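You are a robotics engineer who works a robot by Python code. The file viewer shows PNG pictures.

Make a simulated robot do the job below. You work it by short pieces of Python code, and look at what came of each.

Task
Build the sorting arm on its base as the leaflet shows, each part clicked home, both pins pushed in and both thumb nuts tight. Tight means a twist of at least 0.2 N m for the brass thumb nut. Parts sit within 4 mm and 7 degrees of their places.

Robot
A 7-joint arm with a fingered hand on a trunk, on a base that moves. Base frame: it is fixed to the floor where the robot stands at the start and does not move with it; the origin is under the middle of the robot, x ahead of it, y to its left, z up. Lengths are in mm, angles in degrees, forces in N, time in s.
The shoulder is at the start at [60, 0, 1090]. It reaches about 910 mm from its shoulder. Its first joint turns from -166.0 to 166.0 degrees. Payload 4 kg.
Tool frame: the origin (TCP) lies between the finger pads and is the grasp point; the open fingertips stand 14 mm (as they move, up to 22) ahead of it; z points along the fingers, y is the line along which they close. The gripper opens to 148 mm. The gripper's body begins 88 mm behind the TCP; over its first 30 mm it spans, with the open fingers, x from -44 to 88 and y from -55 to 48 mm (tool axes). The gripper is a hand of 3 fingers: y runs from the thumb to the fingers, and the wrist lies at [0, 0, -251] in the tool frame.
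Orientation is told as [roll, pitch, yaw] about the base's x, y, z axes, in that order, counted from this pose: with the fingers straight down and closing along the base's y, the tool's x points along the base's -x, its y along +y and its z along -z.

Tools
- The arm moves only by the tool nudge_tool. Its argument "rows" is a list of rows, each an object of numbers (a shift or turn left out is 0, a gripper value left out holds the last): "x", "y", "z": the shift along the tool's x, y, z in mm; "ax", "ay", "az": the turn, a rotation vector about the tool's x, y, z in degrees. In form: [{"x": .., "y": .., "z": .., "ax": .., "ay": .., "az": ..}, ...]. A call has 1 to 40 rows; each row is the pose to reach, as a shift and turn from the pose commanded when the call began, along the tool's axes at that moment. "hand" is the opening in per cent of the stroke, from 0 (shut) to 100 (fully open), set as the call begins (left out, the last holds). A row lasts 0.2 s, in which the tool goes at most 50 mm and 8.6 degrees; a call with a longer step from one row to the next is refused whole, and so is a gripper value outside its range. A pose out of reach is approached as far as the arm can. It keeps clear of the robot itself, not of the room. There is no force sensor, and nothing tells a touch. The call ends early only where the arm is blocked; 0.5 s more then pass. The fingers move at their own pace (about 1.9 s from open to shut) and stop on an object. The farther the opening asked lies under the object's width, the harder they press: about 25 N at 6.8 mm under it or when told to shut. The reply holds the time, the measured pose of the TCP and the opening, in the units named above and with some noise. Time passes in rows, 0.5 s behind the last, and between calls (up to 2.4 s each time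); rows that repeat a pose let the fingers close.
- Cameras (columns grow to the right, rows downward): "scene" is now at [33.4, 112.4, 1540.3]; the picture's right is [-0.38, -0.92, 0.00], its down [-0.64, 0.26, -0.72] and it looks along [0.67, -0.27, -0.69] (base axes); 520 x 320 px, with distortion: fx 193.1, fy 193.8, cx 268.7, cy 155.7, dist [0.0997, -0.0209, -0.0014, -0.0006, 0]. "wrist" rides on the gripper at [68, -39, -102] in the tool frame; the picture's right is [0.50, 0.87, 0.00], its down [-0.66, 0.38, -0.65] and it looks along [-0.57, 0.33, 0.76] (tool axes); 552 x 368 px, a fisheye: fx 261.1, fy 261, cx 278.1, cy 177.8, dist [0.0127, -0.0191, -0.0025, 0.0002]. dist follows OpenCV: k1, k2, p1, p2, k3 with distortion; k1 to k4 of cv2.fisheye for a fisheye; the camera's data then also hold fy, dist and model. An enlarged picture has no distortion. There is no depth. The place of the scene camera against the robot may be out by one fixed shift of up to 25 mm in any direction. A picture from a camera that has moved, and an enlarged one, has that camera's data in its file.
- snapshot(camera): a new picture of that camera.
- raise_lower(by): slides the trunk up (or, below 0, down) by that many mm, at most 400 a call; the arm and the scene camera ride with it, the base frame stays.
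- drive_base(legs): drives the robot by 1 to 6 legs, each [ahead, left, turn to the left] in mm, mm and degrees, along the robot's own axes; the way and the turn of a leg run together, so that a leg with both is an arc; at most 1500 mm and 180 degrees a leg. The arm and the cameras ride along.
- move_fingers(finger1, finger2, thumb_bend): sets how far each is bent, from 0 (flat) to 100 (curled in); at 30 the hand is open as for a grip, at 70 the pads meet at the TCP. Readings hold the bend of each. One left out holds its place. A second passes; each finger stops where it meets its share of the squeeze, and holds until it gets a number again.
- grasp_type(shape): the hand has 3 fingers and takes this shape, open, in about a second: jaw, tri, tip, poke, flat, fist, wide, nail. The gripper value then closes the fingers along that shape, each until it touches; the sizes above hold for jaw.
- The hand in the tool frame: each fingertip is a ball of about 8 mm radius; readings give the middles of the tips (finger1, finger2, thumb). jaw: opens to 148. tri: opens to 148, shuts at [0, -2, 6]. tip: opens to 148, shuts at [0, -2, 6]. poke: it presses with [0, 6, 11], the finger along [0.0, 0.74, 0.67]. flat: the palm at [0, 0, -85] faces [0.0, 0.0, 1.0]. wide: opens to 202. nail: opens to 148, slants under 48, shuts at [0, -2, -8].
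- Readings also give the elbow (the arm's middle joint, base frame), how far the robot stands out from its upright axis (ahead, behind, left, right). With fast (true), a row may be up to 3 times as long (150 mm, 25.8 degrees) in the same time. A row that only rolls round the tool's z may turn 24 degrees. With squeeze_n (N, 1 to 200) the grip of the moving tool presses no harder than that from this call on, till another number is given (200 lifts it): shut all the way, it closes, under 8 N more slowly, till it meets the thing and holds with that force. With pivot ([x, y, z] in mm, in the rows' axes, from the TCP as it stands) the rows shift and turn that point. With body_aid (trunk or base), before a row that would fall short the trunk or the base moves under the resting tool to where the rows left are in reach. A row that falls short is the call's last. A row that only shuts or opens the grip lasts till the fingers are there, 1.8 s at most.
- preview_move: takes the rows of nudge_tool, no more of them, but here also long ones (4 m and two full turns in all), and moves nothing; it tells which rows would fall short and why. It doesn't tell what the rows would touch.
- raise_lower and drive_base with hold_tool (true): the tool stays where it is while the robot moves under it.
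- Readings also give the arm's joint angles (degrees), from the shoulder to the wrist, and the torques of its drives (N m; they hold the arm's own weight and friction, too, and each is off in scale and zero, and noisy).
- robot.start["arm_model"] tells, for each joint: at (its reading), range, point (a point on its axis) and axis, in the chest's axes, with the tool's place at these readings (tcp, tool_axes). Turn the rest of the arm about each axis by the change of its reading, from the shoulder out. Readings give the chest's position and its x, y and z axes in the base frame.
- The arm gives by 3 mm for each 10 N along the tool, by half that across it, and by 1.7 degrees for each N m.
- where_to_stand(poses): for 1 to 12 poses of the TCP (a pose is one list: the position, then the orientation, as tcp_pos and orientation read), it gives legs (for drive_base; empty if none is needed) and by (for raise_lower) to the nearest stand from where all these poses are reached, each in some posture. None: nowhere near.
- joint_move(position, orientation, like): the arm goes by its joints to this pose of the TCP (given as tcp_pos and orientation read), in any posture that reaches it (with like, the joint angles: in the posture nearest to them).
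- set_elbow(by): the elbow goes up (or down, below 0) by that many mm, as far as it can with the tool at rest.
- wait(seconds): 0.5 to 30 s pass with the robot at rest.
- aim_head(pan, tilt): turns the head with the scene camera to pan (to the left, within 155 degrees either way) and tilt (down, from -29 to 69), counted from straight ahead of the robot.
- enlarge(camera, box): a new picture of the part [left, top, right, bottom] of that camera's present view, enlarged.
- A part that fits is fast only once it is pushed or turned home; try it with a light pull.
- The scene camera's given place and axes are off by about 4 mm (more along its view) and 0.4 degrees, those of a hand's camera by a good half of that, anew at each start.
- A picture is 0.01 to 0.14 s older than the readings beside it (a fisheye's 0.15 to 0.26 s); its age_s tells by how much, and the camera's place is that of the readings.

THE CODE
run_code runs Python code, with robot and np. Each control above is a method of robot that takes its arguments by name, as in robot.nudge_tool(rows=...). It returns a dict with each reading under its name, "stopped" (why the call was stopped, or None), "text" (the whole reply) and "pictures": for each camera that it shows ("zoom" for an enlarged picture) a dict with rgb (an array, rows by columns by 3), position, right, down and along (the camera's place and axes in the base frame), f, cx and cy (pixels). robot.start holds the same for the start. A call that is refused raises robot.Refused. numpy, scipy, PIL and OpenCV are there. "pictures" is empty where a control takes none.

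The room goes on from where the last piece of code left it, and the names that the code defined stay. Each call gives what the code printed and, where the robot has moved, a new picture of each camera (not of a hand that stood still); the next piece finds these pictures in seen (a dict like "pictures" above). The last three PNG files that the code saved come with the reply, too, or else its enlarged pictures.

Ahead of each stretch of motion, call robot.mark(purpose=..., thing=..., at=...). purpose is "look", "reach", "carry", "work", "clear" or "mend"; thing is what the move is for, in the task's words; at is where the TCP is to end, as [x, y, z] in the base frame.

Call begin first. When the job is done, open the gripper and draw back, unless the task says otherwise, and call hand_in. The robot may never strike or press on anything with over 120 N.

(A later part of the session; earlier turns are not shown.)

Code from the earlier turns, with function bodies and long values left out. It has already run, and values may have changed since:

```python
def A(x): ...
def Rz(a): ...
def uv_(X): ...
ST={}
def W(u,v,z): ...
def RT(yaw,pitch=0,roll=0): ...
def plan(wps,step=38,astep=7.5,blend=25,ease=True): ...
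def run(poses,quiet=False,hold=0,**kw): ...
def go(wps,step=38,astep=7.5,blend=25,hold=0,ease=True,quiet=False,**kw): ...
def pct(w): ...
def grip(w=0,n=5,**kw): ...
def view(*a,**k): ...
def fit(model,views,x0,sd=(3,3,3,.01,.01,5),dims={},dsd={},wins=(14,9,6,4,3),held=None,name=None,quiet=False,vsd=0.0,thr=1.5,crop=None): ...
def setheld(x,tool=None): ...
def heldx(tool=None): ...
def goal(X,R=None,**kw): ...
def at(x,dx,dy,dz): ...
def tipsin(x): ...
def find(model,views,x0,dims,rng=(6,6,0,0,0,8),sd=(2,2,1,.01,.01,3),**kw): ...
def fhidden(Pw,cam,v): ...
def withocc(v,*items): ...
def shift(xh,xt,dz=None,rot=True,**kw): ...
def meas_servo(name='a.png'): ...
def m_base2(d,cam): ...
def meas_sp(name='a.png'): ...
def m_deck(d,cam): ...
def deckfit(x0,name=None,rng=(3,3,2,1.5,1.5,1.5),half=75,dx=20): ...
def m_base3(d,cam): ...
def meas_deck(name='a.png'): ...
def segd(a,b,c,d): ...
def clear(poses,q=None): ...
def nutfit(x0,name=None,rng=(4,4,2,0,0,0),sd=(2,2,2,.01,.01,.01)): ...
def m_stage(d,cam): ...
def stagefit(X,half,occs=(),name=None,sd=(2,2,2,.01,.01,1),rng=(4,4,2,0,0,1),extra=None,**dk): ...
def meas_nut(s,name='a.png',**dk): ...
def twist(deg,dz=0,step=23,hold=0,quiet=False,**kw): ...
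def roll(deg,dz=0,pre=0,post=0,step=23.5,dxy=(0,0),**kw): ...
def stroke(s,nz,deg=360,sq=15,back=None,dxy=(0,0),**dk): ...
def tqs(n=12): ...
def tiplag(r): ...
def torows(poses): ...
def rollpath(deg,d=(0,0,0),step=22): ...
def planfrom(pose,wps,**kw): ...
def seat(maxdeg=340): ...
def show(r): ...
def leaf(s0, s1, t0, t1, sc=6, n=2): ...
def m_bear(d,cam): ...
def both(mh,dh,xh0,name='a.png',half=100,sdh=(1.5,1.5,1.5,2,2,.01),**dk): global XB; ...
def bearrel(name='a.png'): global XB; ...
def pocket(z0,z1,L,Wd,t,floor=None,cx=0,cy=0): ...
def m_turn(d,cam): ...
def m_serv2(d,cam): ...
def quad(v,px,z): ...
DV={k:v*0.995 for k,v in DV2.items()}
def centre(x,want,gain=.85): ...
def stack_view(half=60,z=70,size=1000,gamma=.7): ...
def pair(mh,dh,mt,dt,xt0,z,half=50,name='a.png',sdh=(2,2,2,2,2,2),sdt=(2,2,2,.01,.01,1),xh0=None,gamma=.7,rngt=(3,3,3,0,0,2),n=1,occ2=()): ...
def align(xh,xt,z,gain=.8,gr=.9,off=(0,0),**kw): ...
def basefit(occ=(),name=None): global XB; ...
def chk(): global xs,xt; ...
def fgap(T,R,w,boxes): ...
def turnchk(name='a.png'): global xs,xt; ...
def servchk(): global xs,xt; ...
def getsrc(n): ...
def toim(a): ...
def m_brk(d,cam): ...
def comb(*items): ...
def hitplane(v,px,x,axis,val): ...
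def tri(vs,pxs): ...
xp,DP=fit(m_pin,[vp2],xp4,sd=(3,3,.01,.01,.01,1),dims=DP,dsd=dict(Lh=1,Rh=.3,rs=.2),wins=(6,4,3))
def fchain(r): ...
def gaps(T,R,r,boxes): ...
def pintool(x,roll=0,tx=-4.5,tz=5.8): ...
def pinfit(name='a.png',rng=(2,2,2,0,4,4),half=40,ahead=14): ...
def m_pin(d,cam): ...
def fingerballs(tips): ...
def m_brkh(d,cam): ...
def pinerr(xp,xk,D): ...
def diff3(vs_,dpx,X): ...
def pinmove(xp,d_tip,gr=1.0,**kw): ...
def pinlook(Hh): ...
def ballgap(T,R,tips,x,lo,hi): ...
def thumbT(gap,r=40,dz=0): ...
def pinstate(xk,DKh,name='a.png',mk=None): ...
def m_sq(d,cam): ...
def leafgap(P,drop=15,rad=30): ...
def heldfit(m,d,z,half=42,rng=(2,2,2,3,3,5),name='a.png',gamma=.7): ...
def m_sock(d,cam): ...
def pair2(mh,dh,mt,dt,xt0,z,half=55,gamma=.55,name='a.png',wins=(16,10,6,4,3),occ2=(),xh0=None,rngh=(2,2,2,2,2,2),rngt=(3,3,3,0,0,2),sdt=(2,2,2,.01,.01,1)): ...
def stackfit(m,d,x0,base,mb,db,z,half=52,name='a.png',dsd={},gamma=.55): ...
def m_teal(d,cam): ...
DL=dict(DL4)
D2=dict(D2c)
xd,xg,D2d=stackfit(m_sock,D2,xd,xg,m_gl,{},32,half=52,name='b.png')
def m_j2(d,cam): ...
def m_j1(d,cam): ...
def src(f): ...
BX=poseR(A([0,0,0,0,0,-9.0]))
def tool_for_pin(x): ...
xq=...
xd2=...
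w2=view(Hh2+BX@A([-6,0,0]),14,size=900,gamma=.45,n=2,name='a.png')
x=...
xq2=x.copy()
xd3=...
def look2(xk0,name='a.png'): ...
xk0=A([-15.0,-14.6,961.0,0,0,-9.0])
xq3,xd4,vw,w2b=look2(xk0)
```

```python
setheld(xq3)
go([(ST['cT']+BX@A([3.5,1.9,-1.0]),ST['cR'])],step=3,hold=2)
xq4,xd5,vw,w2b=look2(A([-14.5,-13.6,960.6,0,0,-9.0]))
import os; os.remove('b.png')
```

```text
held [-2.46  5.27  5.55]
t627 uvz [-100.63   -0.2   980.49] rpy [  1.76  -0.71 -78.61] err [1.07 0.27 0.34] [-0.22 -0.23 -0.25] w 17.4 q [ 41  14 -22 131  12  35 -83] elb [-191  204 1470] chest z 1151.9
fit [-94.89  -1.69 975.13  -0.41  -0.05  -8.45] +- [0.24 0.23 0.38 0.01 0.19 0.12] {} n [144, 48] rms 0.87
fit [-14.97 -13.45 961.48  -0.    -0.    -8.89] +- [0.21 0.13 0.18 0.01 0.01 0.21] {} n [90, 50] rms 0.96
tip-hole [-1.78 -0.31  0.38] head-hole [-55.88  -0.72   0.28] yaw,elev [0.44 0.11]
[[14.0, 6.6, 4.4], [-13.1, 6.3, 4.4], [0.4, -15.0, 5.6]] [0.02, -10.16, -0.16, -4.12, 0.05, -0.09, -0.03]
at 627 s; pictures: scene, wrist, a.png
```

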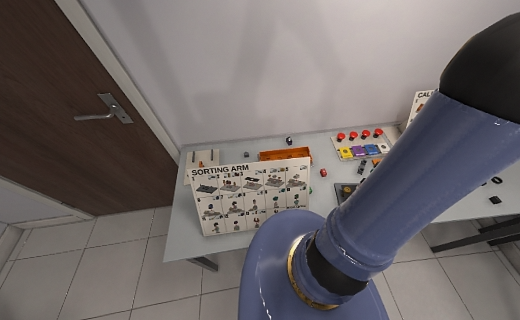

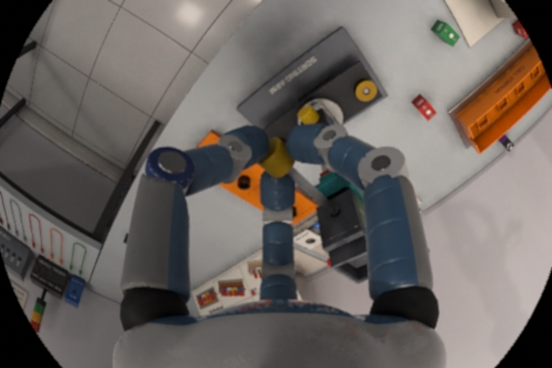

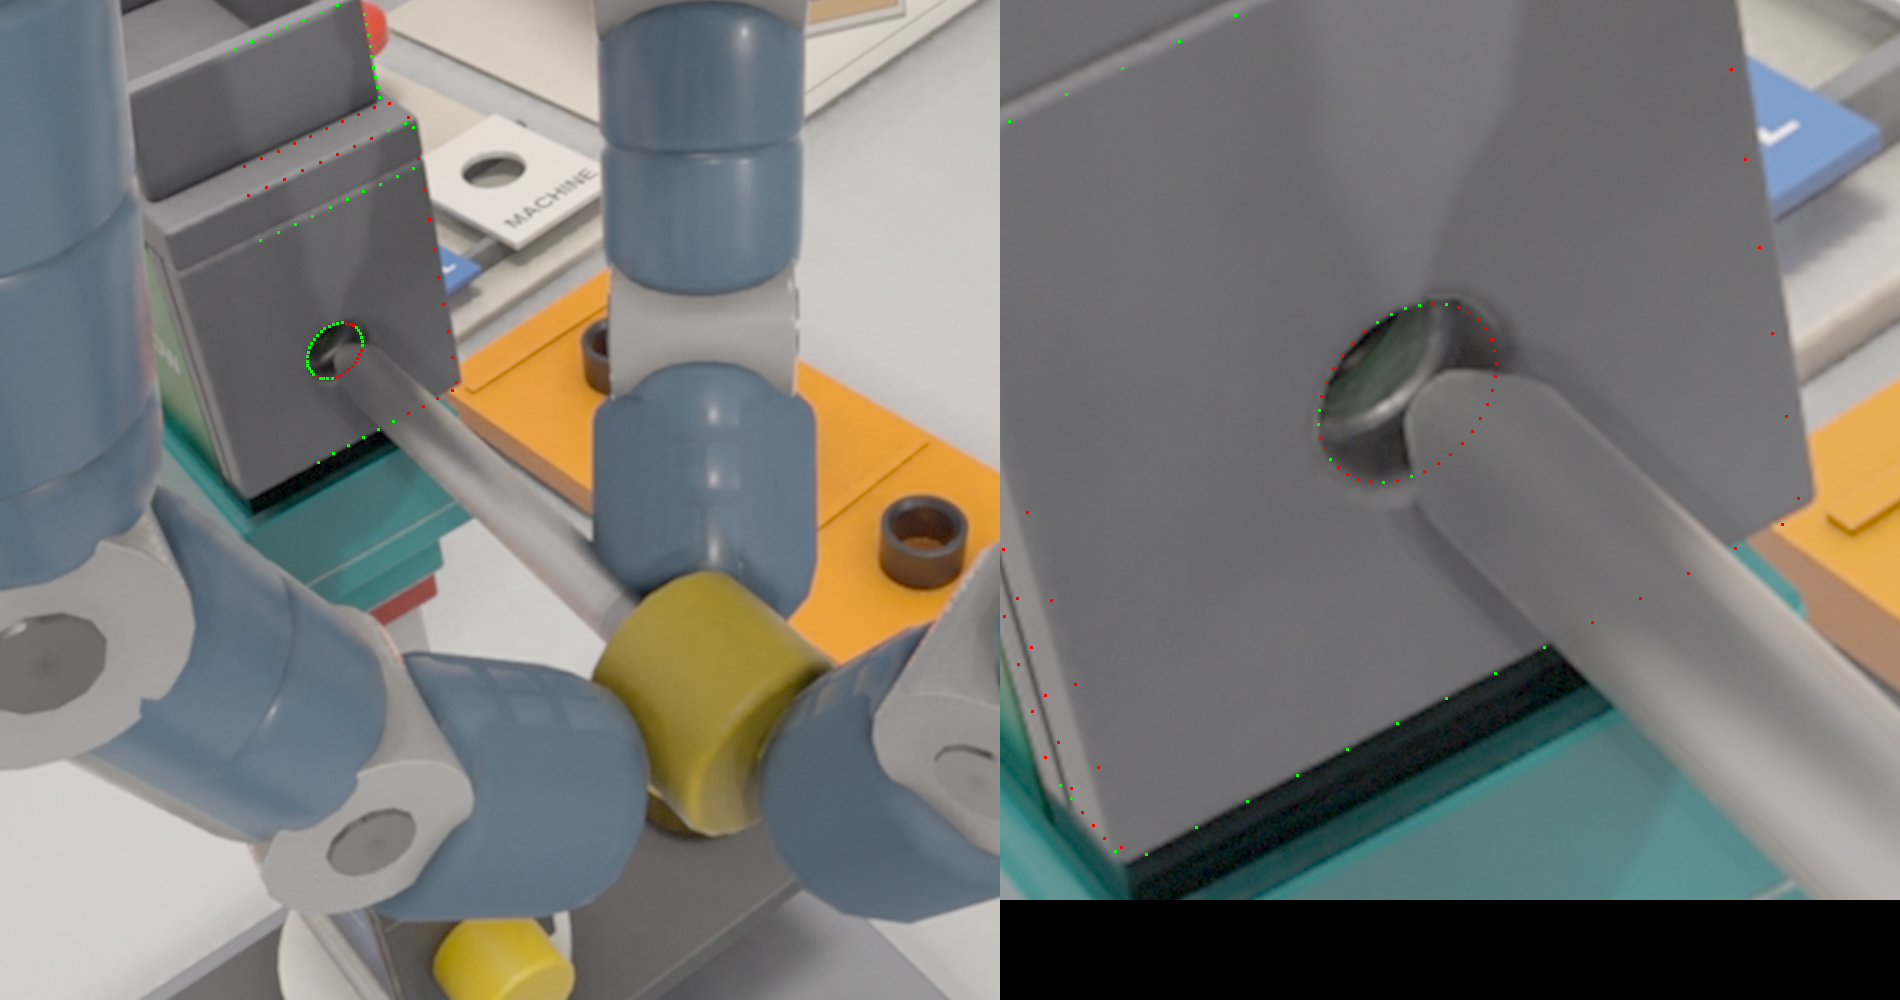

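```python
robot.mark(purpose='work',thing='second pin',at=(ST['T']+BX@A([24,0,0])).tolist())
setheld(xq4)
go([(ST['cT']+BX@A([11,0.3,-0.4]),ST['cR'])],step=3,hold=1)
x0=heldx()
vw=view(W(*at(x0,25,0,0)[:3]),48,size=1000,gamma=.55,n=1)
dp=dict(DP); dp['Ls']=40; 
xq5,_=fit(m_pin,[vw],x0,sd=(2,2,1,.01,2,2),dims=dp,wins=(14,10,8,5,4),name='a.png')
pinerr(xq5,xd5,D2); print(ST['r']['fingertips'],ST['r']['joint torques'])
```

```text
held [-2.52  5.17  5.56]
t628 uvz [-89.05  -1.26 978.21] rpy [  1.76  -0.64 -78.58] err [ 1.74  0.63 -1.54] [-0.15 -0.22 -0.22] w 18.6 q [ 40  15 -22 130  12  36 -82] elb [-183  203 1469] chest z 1151.9
fit [-84.06  -2.77 973.17  -0.35  -0.28  -8.28] +- [0.28 0.33 0.55 0.01 0.72 0.34] {} n [120] rms 0.89
tip-hole [ 9.09  0.46 -1.37] head-hole [-45.01  -0.11  -1.68] yaw,elev [0.61 0.33]
[[12.4, 5.6, 4.1], [-13.6, 6.8, 4.9], [0.4, -15.0, 5.6]] [-0.15, -10.4, -0.27, -3.82, 0.04, -0.09, 0.02]
at 628 s; pictures: scene, wrist, a.png
```

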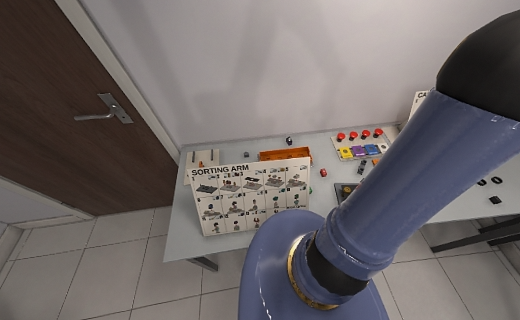

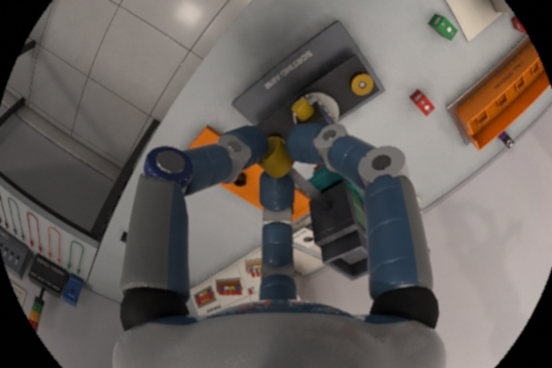

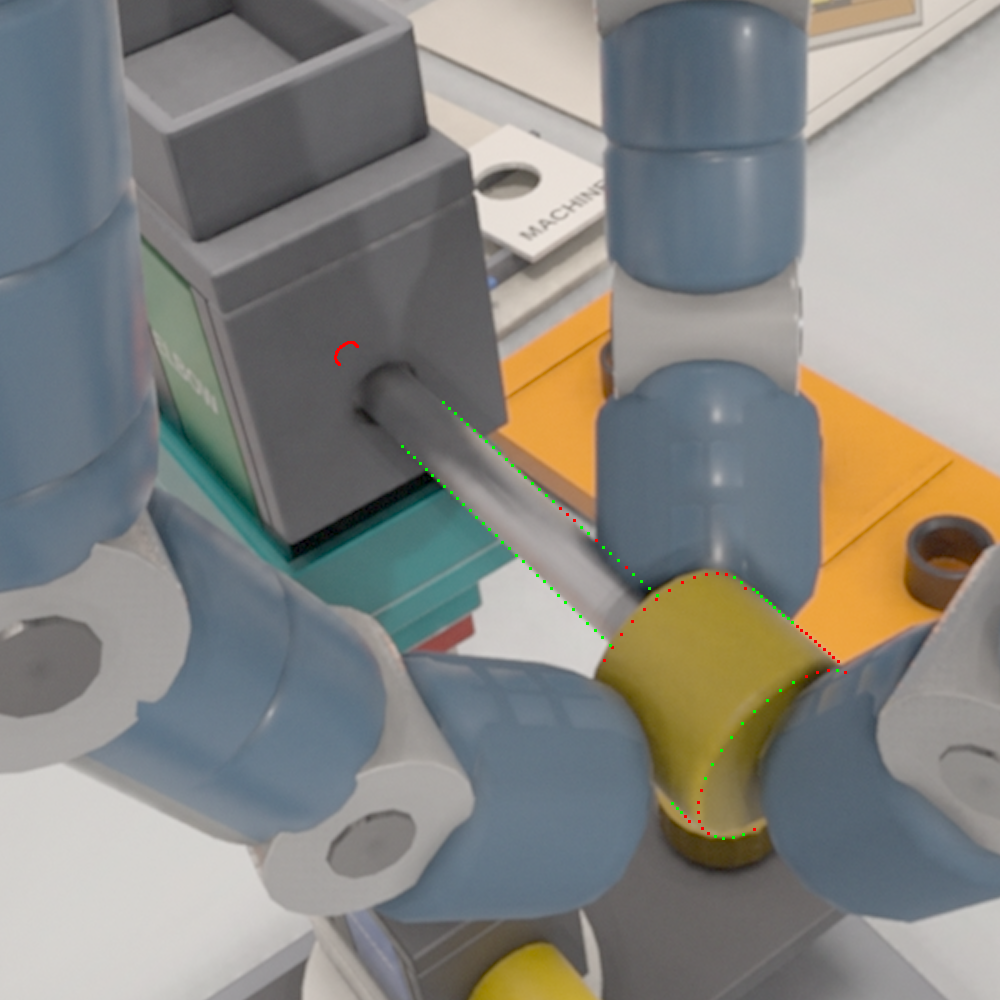

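```python
setheld(xq5)
go([(ST['cT']+BX@A([22,0,0.7]),ST['cR'])],step=5,hold=1)
x0=heldx()
vw=view(W(*at(x0,18,0,5)[:3]),52,size=1000,gamma=.55,n=1)
dp=dict(DP); dp['Ls']=20; 
xq6,_=fit(m_pin,[vw],x0,sd=(2,2,1,.01,1,1),dims=dp,wins=(14,10,8,5,4),name='b.png')
xd6,_=find(m_brkh,[vw],xd5,D2,rng=(3,3,3,0,0,2),sd=(2,2,2,.01,.01,.5),name='a.png')
pinerr(xq6,xd6,D2); print(ST['r']['fingertips'],ST['r']['joint torques'])
```

```text
held [-2.41  4.44  5.21]
t630 uvz [-67.    -3.75 978.85] rpy [  1.89  -0.59 -78.59] err [ 2.06  1.58 -1.61] [-0.08 -0.34 -0.22] w 15.5 q [ 38  17 -21 127  12  37 -79] elb [-175  204 1464] chest z 1151.9
fit [-61.41  -5.31 973.64  -0.27  -1.29  -8.76] +- [0.32 0.29 0.48 0.01 0.29 0.27] {} n [131] rms 0.86
fit [-12.44 -12.69 960.82  -0.     0.    -9.13] +- [0.27 0.25 0.25 0.01 0.01 0.25] {} n [120] rms 0.83
tip-hole [29.46 -0.14  0.7 ] head-hole [-24.62  -0.49  -0.55] yaw,elev [0.38 1.32]
[[11.8, 5.3, 4.2], [-13.6, 6.8, 4.9], [0.2, -13.9, 5.8]] [-0.61, -10.39, 0.16, -4.92, 0.21, -0.22, 0.02]
at 630 s; pictures: scene, wrist, b.png, a.png
```

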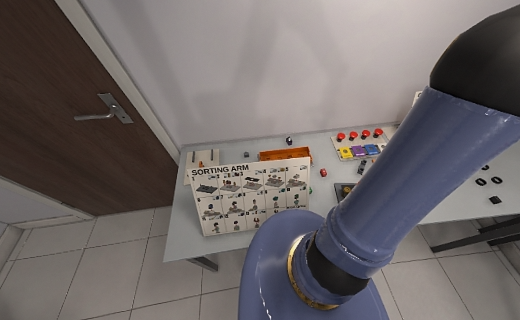

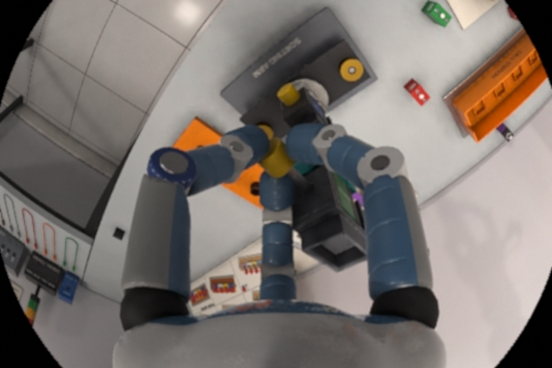

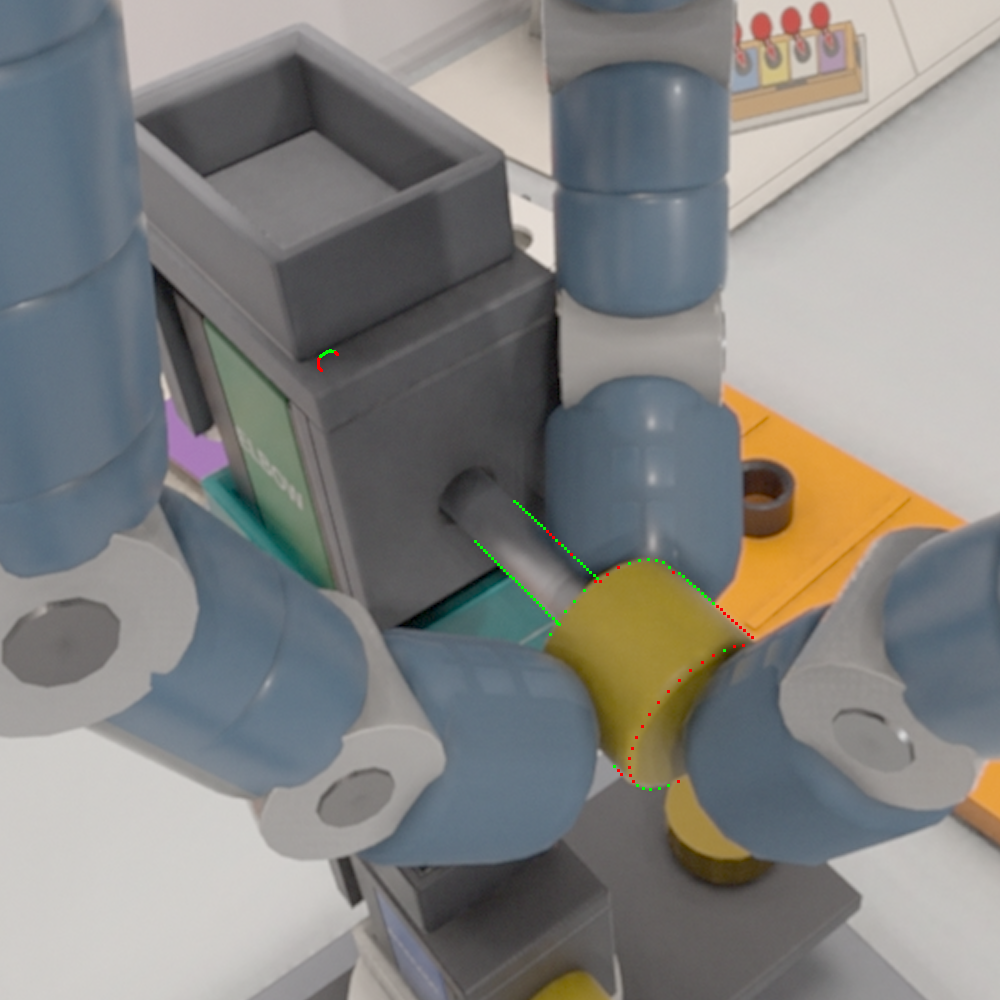

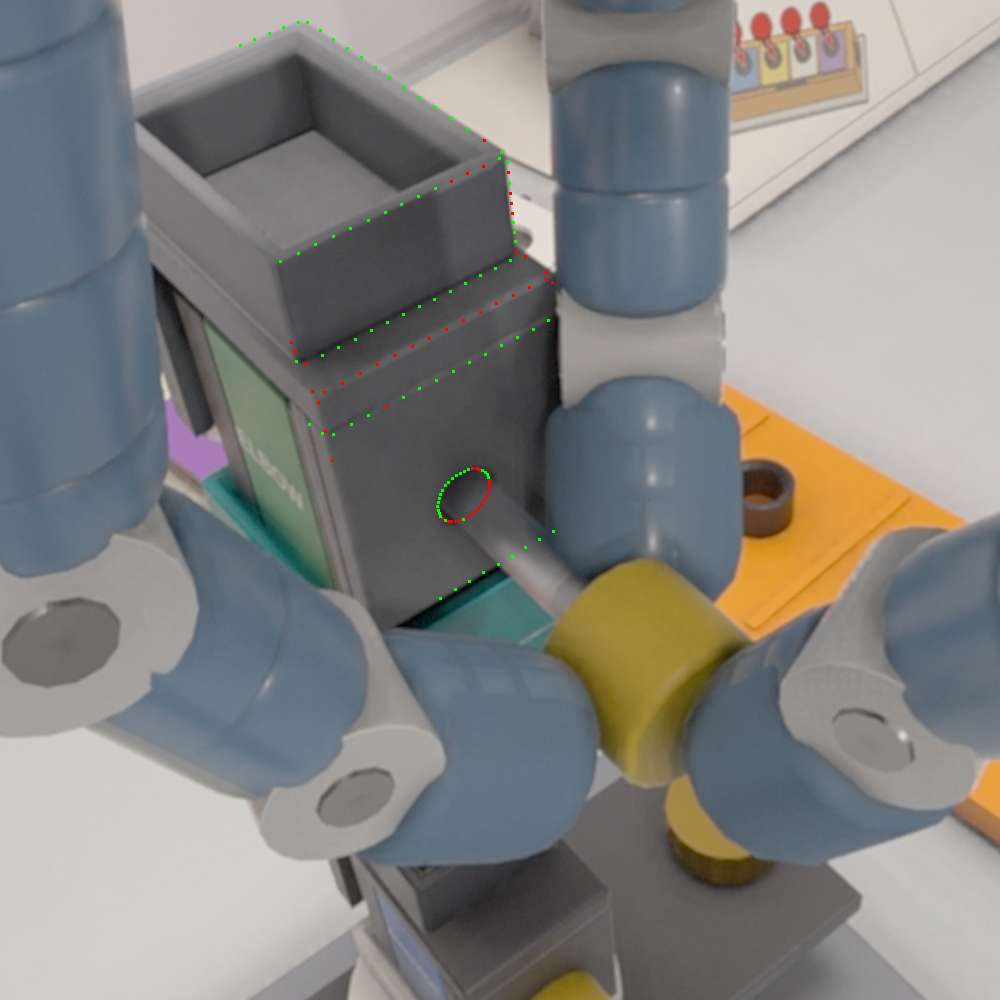

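```python
Hh=W(*at(A([-14.0,-13.1,961.0,0,0,-9.0]),-24.9,0,13.4)[:3])
Tn=thumbT(27)
print(uv_(Tn))
robot.mark(purpose='work',thing='second pin',at=thumbT(0).tolist())
off=ST['cT']-ST['T']; print(off)
P=[(ST['cT'],ST['cR'])]*3+plan([(Tn+A([-1.8,-1.0,1.2]),RT(261))],step=8,astep=6)
run(P,hold=2,hand=pct(64),squeeze_n=30)
pinstate(xd6,D2)
```

```text
[-46.2  -8.  980.4]
[-2.2  -1.38  1.61]
t634 uvz [-46.75  -7.23 981.76] rpy [  0.09   0.25 -98.98] err [1.15 1.94 0.16] [ 0.24 -0.12  0.02] w 62.8 q [ 32  20 -25 122  13  40 -56] elb [-156  200 1458] chest z 1151.9
fit [-15.07 -11.88 962.7   -0.     0.    -8.96] +- [0.12 0.19 0.28 0.01 0.01 0.13] {} n [158] rms 0.78
fit [-41.4   -7.54 975.12   0.     0.    -7.94] +- [0.27 0.52 0.69 0.01 0.01 0.92] {} n [16] rms 0.94
tip-hole [52.31  1.15 -0.94] head-hole [-1.78  0.18 -0.94] yaw,elev [1.03 0.  ]
[-45.74  -0.36   0.27] [0.28, -11.76, -0.49, -4.14, 0.08, -0.08, 0.0] [[34.5, 20.0, 5.6], [-35.4, 20.1, 6.7], [-0.7, -40.4, 6.3]]
at 634 s; pictures: scene, wrist, a.png
```

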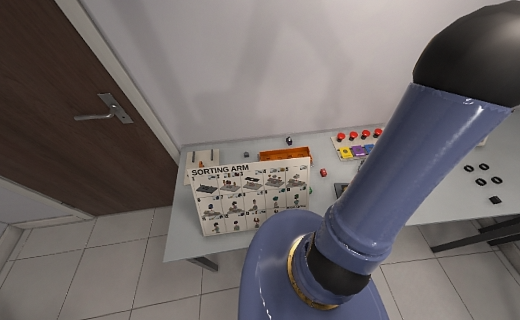

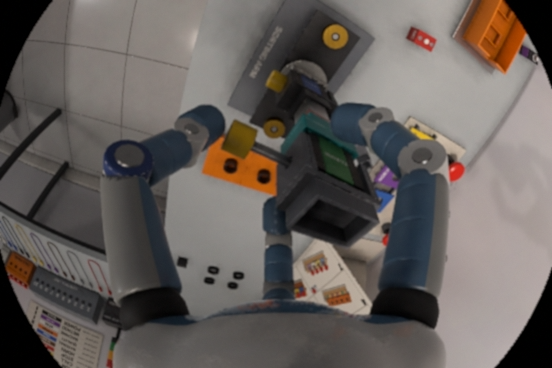

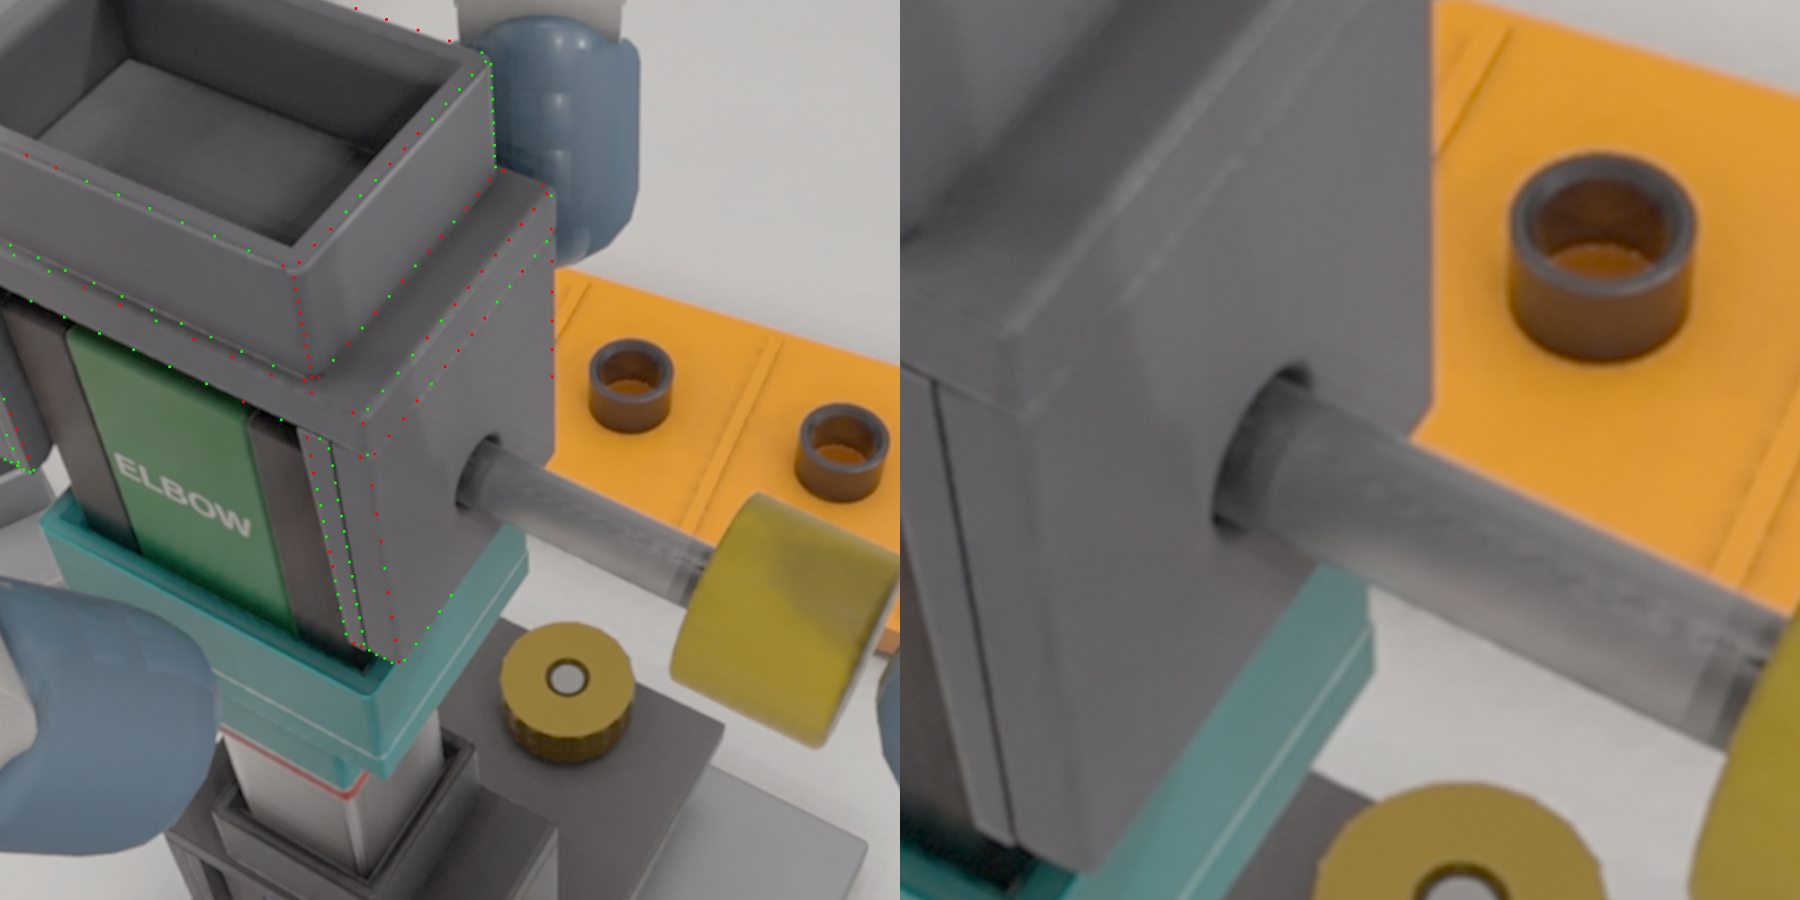

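```python
xd7=A([-15.07,-11.88,962.7,0,0,-8.96])
go([(ST['cT']+BX@A([21,-0.3,0]),ST['cR'])],step=4,hold=2)
pinstate(xd7,D2)
```

```text
t636 uvz [-25.29 -11.98 980.57] rpy [  0.15   0.28 -98.98] err [ 1.92  0.76 -1.03] [ 0.25 -0.19  0.02] w 62.9 q [ 31  22 -24 119  14  42 -54] elb [-144  197 1451] chest z 1151.9
fit [-14.64 -12.91 960.33   0.    -0.    -9.36] +- [0.07 0.19 0.25 0.01 0.01 0.14] {} n [130] rms 0.72
fit [-43.13  -9.43 972.55   0.     0.    -8.16] +- [0.05 0.27 0.39 0.01 0.01 0.41] {} n [90] rms 0.91
tip-hole [50.31 -0.06 -1.15] head-hole [-3.78 -1.2  -1.15] yaw,elev [ 1.21 -0.  ]
[-22.36  -0.08   1.62] [-0.54, -11.98, -0.51, -4.22, 0.01, -0.11, -0.01] [[34.5, 20.0, 5.6], [-35.4, 20.1, 6.7], [-0.7, -40.4, 6.3]]
at 636 s; pictures: scene, wrist, a.png
```

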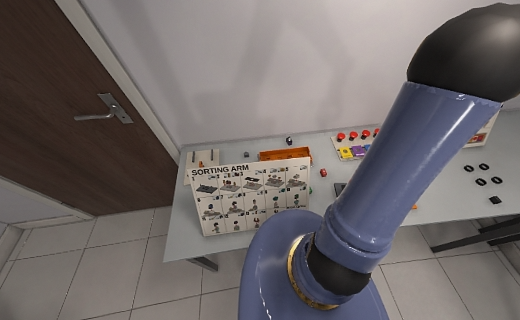

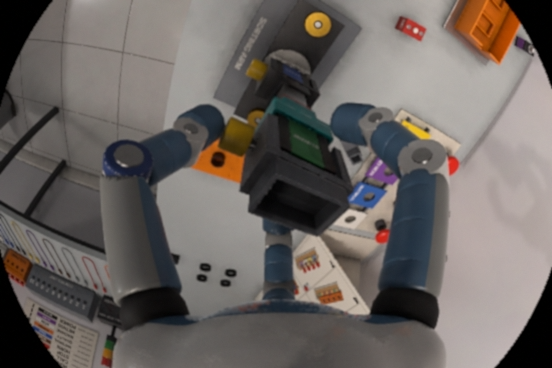

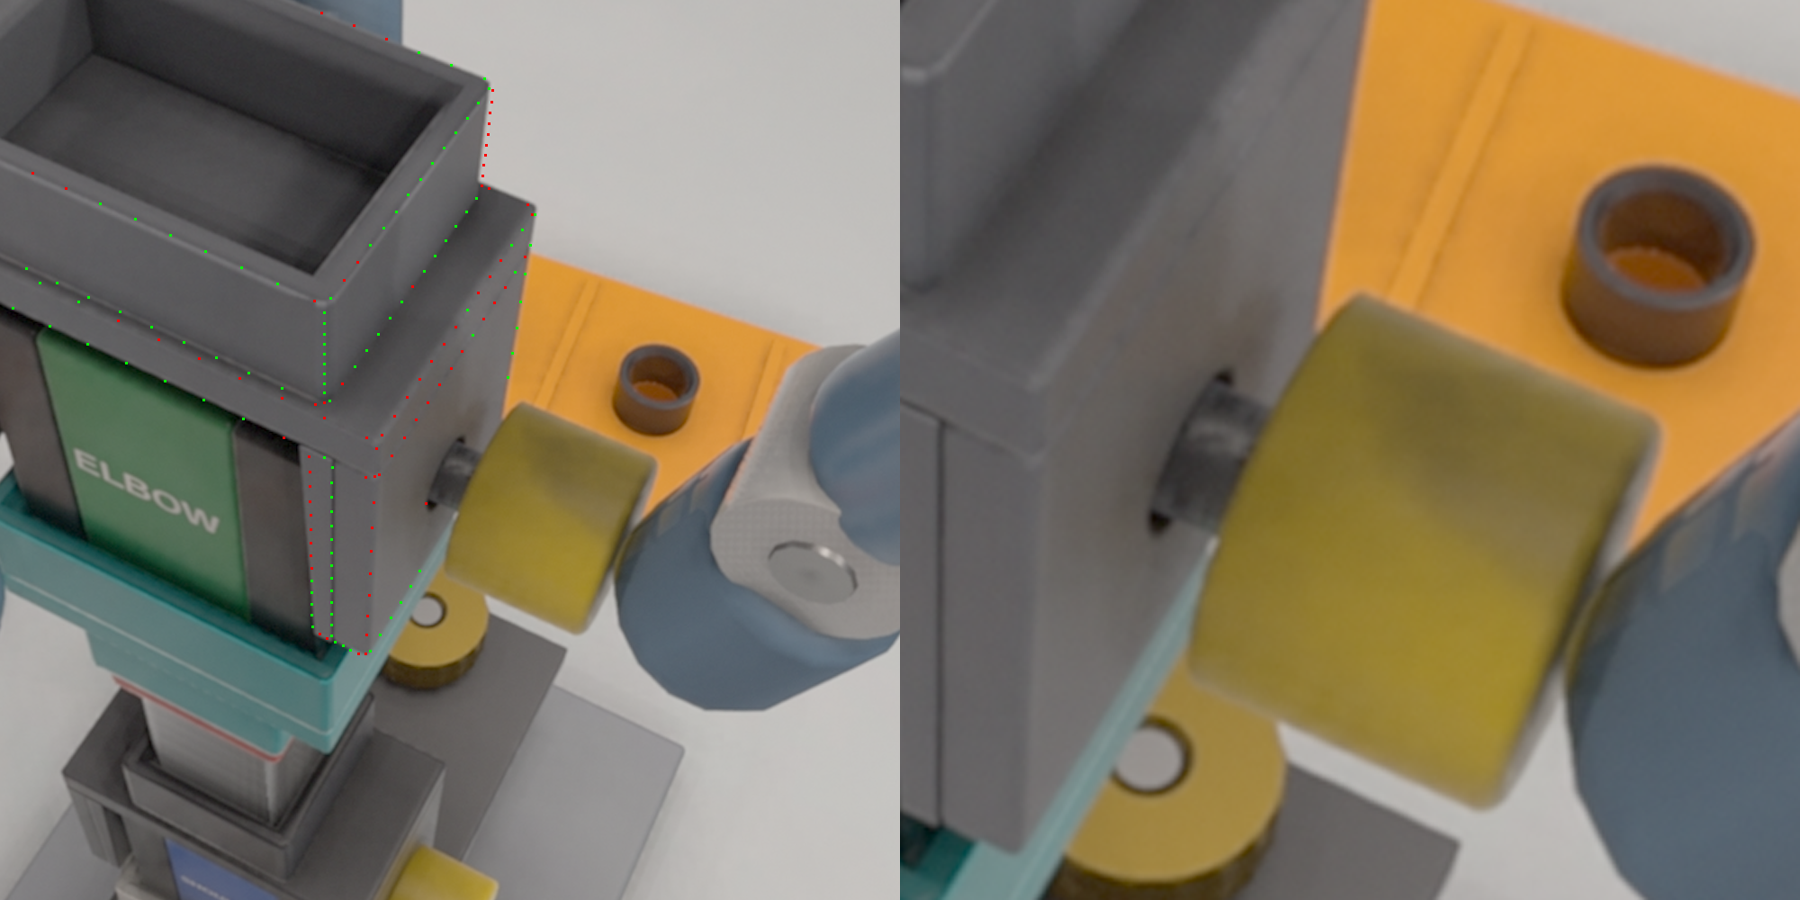

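```python
go([(ST['cT']+BX@A([5.2,0,0]),ST['cR'])],step=2,hold=2)
pinstate(xd7,D2)
```

```text
t637 uvz [-20.   -11.45 982.66] rpy [  0.09   0.17 -99.02] err [2.06 2.11 1.06] [ 0.16 -0.12 -0.02] w 63.2 q [ 30  22 -24 118  14  42 -54] elb [-138  199 1448] chest z 1151.9
fit [-13.23 -12.24 962.9   -0.     0.    -9.17] +- [0.06 0.2  0.26 0.01 0.01 0.14] {} n [140] rms 0.72
fit [-38.24  -9.21 974.83   0.     0.    -8.39] +- [0.05 0.25 0.37 0.01 0.01 0.39] {} n [89] rms 0.74
tip-hole [53.82 -0.26 -1.44] head-hole [-0.27 -1.   -1.44] yaw,elev [0.78 0.  ]
[-22.03   0.21   1.46] [-0.27, -12.23, -0.57, -4.54, 0.06, -0.06, 0.0] [[34.5, 20.0, 5.6], [-35.4, 20.1, 6.7], [-0.7, -40.4, 6.3]]
at 637 s; pictures: scene, wrist, a.png
```

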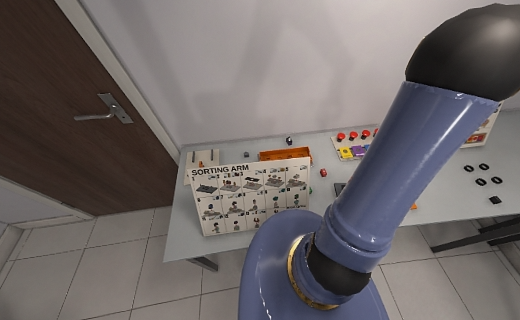

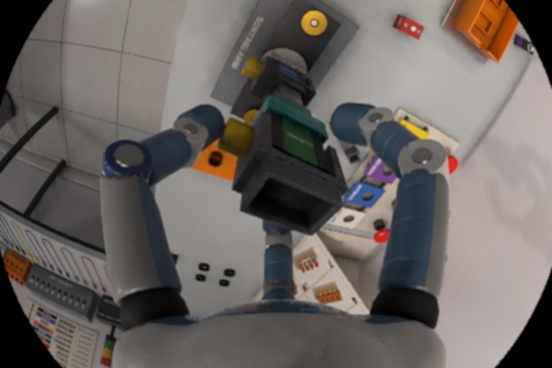

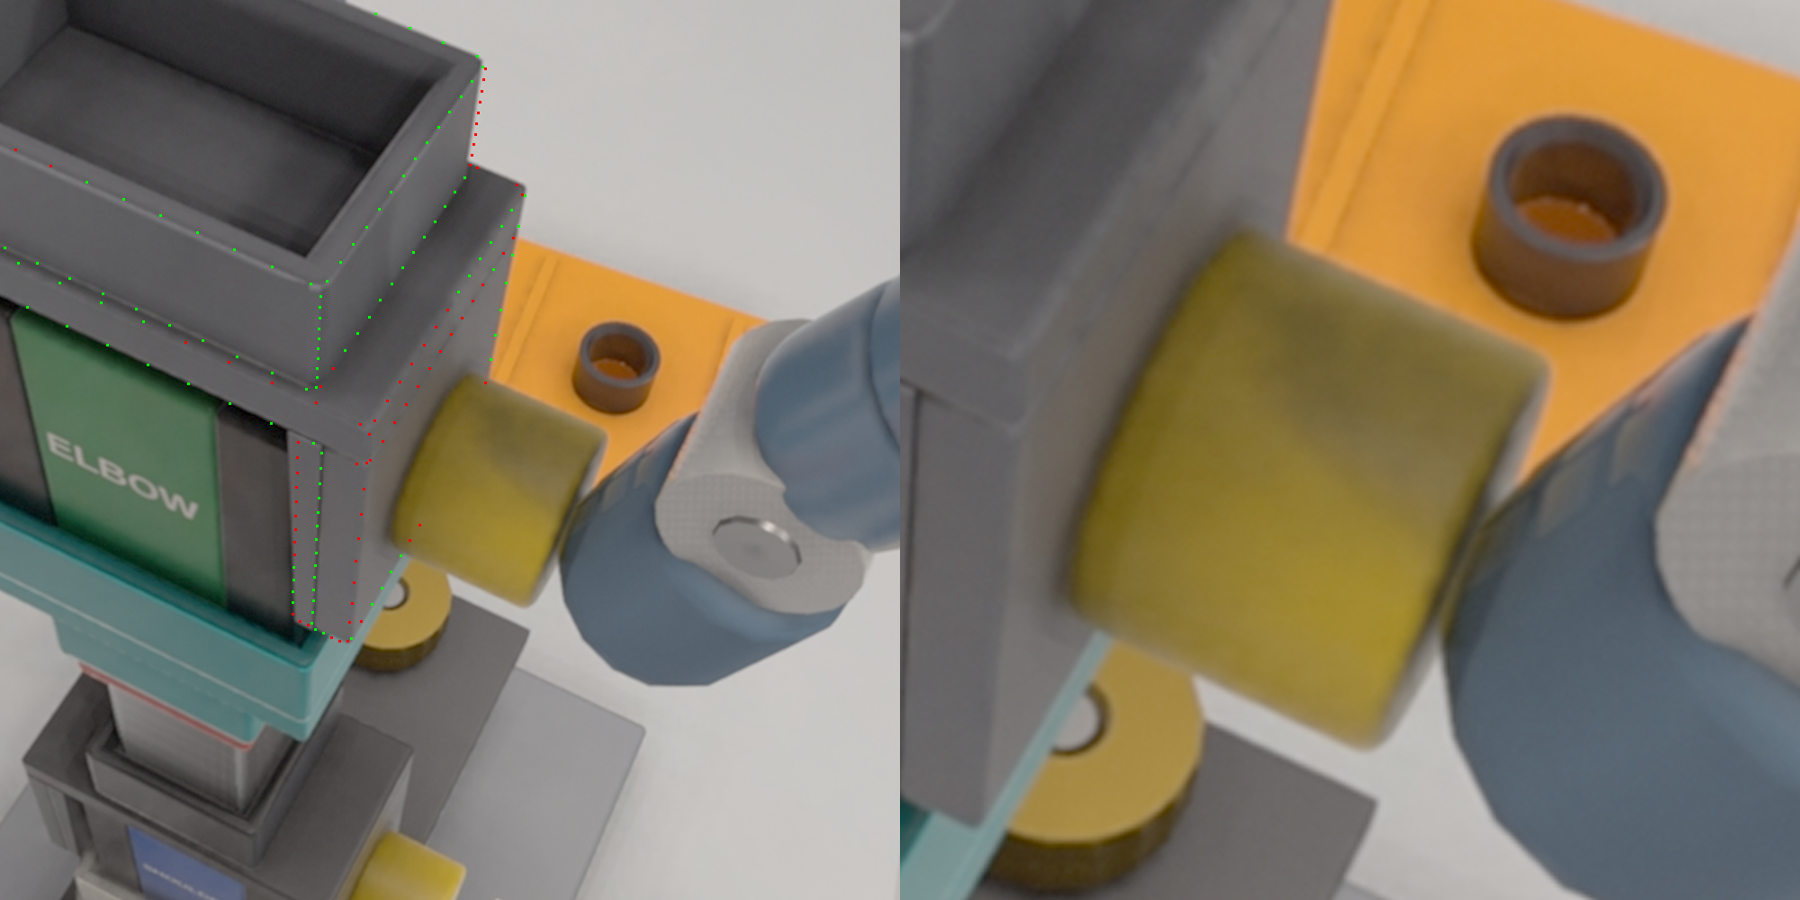

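```python
print(DV); print(DL); print(ST['r']['bend'])
xd8=A([-14.9,-12.3,962.5,0,0,-9.1])
print(tipsin(xd8)); print(Rz(9.1)@(uv_(ST['T'])-xd8[:3]))
v=view(W(-15,-12,975),50,size=1000,gamma=.55,n=2,name='a.png')
```

```text
{'L': np.float64(35.35349682142507), 'W': np.float64(23.70117913305238), 'H': np.float64(44.41756793346995), 'b': np.float64(9.87263731027189), 'p': np.float64(3.0119056117345053), 's': np.float64(20.136126383444466), 'zh': np.float64(33.458047383010346), 'rh': np.float64(3.3118748121639836)}
{'L': np.float64(42.15616181052044), 'W': np.float64(29.96175837323175), 'H': np.float64(31.283643451384464), 't': np.float64(1.412818828093627), 'z0': np.float64(13.683641774728576), 'z1': np.float64(17.54224845781511), 'S': np.float64(26.268531312993243), 'tw': np.float64(3.2334855935900855)}
[53.0, 53.0, 53.0]
[[ 14.79  34.57  14.7 ]
 [ 14.99 -35.32  13.39]
 [-45.56  -0.71  13.79]]
[-5.17  0.03 20.16]
at 637 s; pictures: a.png
```

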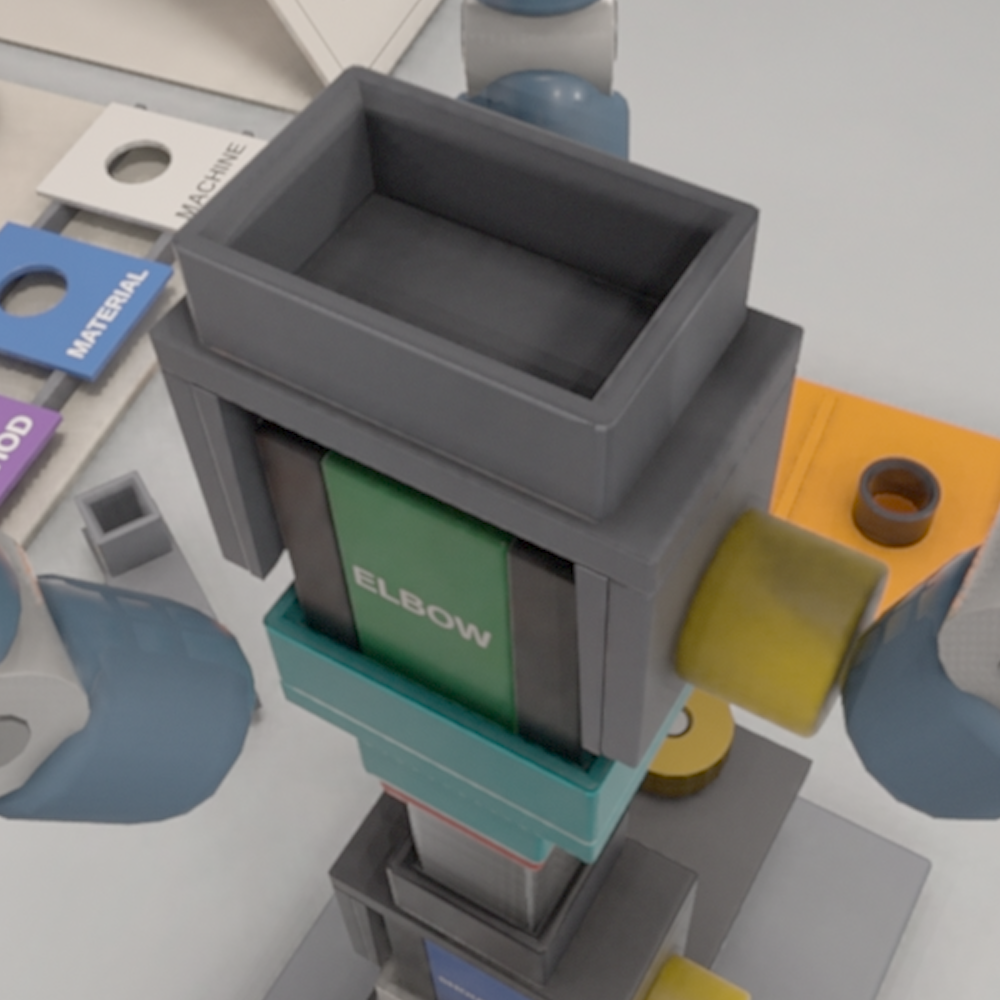

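```python
go([(ST['cT']+BX@A([-18.6,0,0]),ST['cR'])],step=10,hold=0)
print(Rz(9.1)@(uv_(ST['T'])-xd8[:3]))
grip(19,6,squeeze_n=12)
print(tipsin(xd8))
pinstate(xd8,D2)
```

```text
t638 uvz [-39.4   -8.24 981.59] rpy [  0.22   0.22 -98.98] err [ 1.03  2.41 -0.01] [ 0.19 -0.25  0.02] w 63.3 q [ 32  20 -24 121  13  40 -56] elb [-152  200 1453] chest z 1151.9
[-24.84   0.13  19.09]
t644 uvz [-38.36  -8.33 979.83] rpy [  0.12   0.21 -99.05] err [ 2.08  2.32 -1.77] [ 0.19 -0.15 -0.05] w 26.7 q [ 32  21 -24 121  13  40 -56] elb [-150  198 1455] chest z 1151.9
   tips [[17.1, 10.2, 6.0], [-18.8, 10.0, 5.3], [0.1, -19.7, 4.7]] [64.0, 63.0, 63.0]
[[-13.59  17.34  11.41]
 [-13.76 -18.57  11.98]
 [-43.48   0.31  12.59]]
fit [-14.05 -12.46 960.03   0.    -0.    -8.59] +- [0.12 0.22 0.29 0.01 0.01 0.15] {} n [126] rms 0.58
fit [-38.83  -9.35 972.39  -0.    -0.    -8.4 ] +- [0.1  0.26 0.38 0.01 0.01 0.45] {} n [84] rms 0.67
tip-hole [54.03 -0.44 -1.02] head-hole [-0.07 -0.63 -1.02] yaw,elev [ 0.2 -0. ]
[-19.36   1.42   2.7 ] [-0.24, -12.6, -0.5, -4.61, -0.02, 0.04, -0.01] [[17.1, 10.2, 6.0], [-18.8, 10.0, 5.3], [0.1, -19.7, 4.7]]
at 647 s; pictures: scene, wrist, a.png
```

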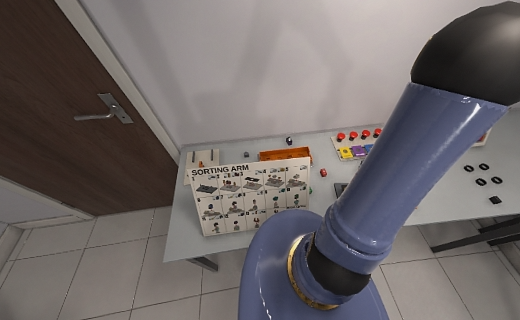

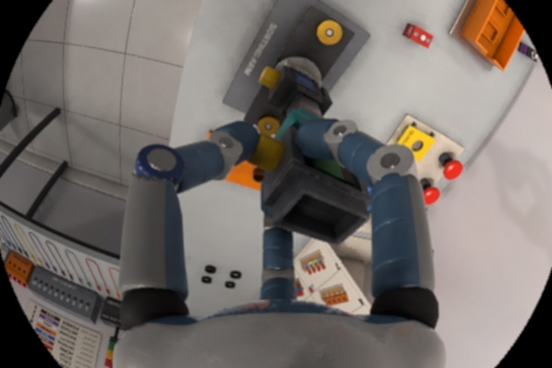

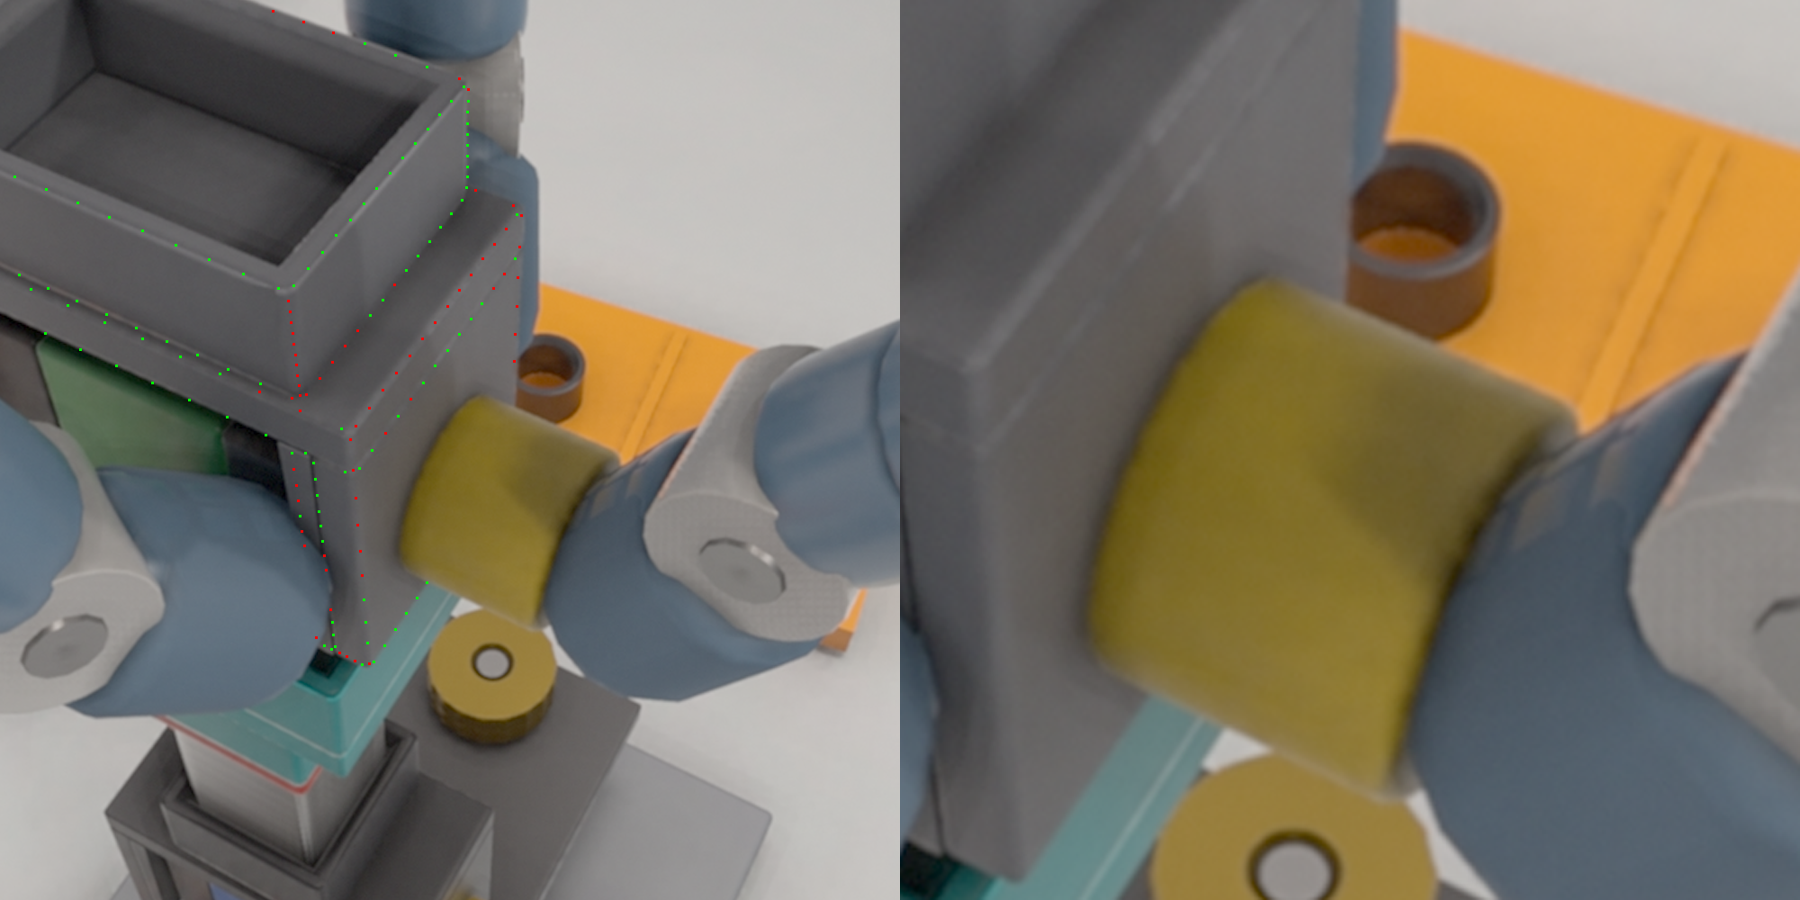

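```python
a=leaf(.21,.42,.68,.99,7)
b=view(W(328,222,762),35,cam='scene',size=900,gamma=.6,n=5,name='b.png')
print(type(a))
import glob; print(sorted(glob.glob('*.png'))[-10:])
```

```text
<class 'PIL.Image.Image'>
['a.png', 'b.png']
at 654 s; pictures: b.png
```

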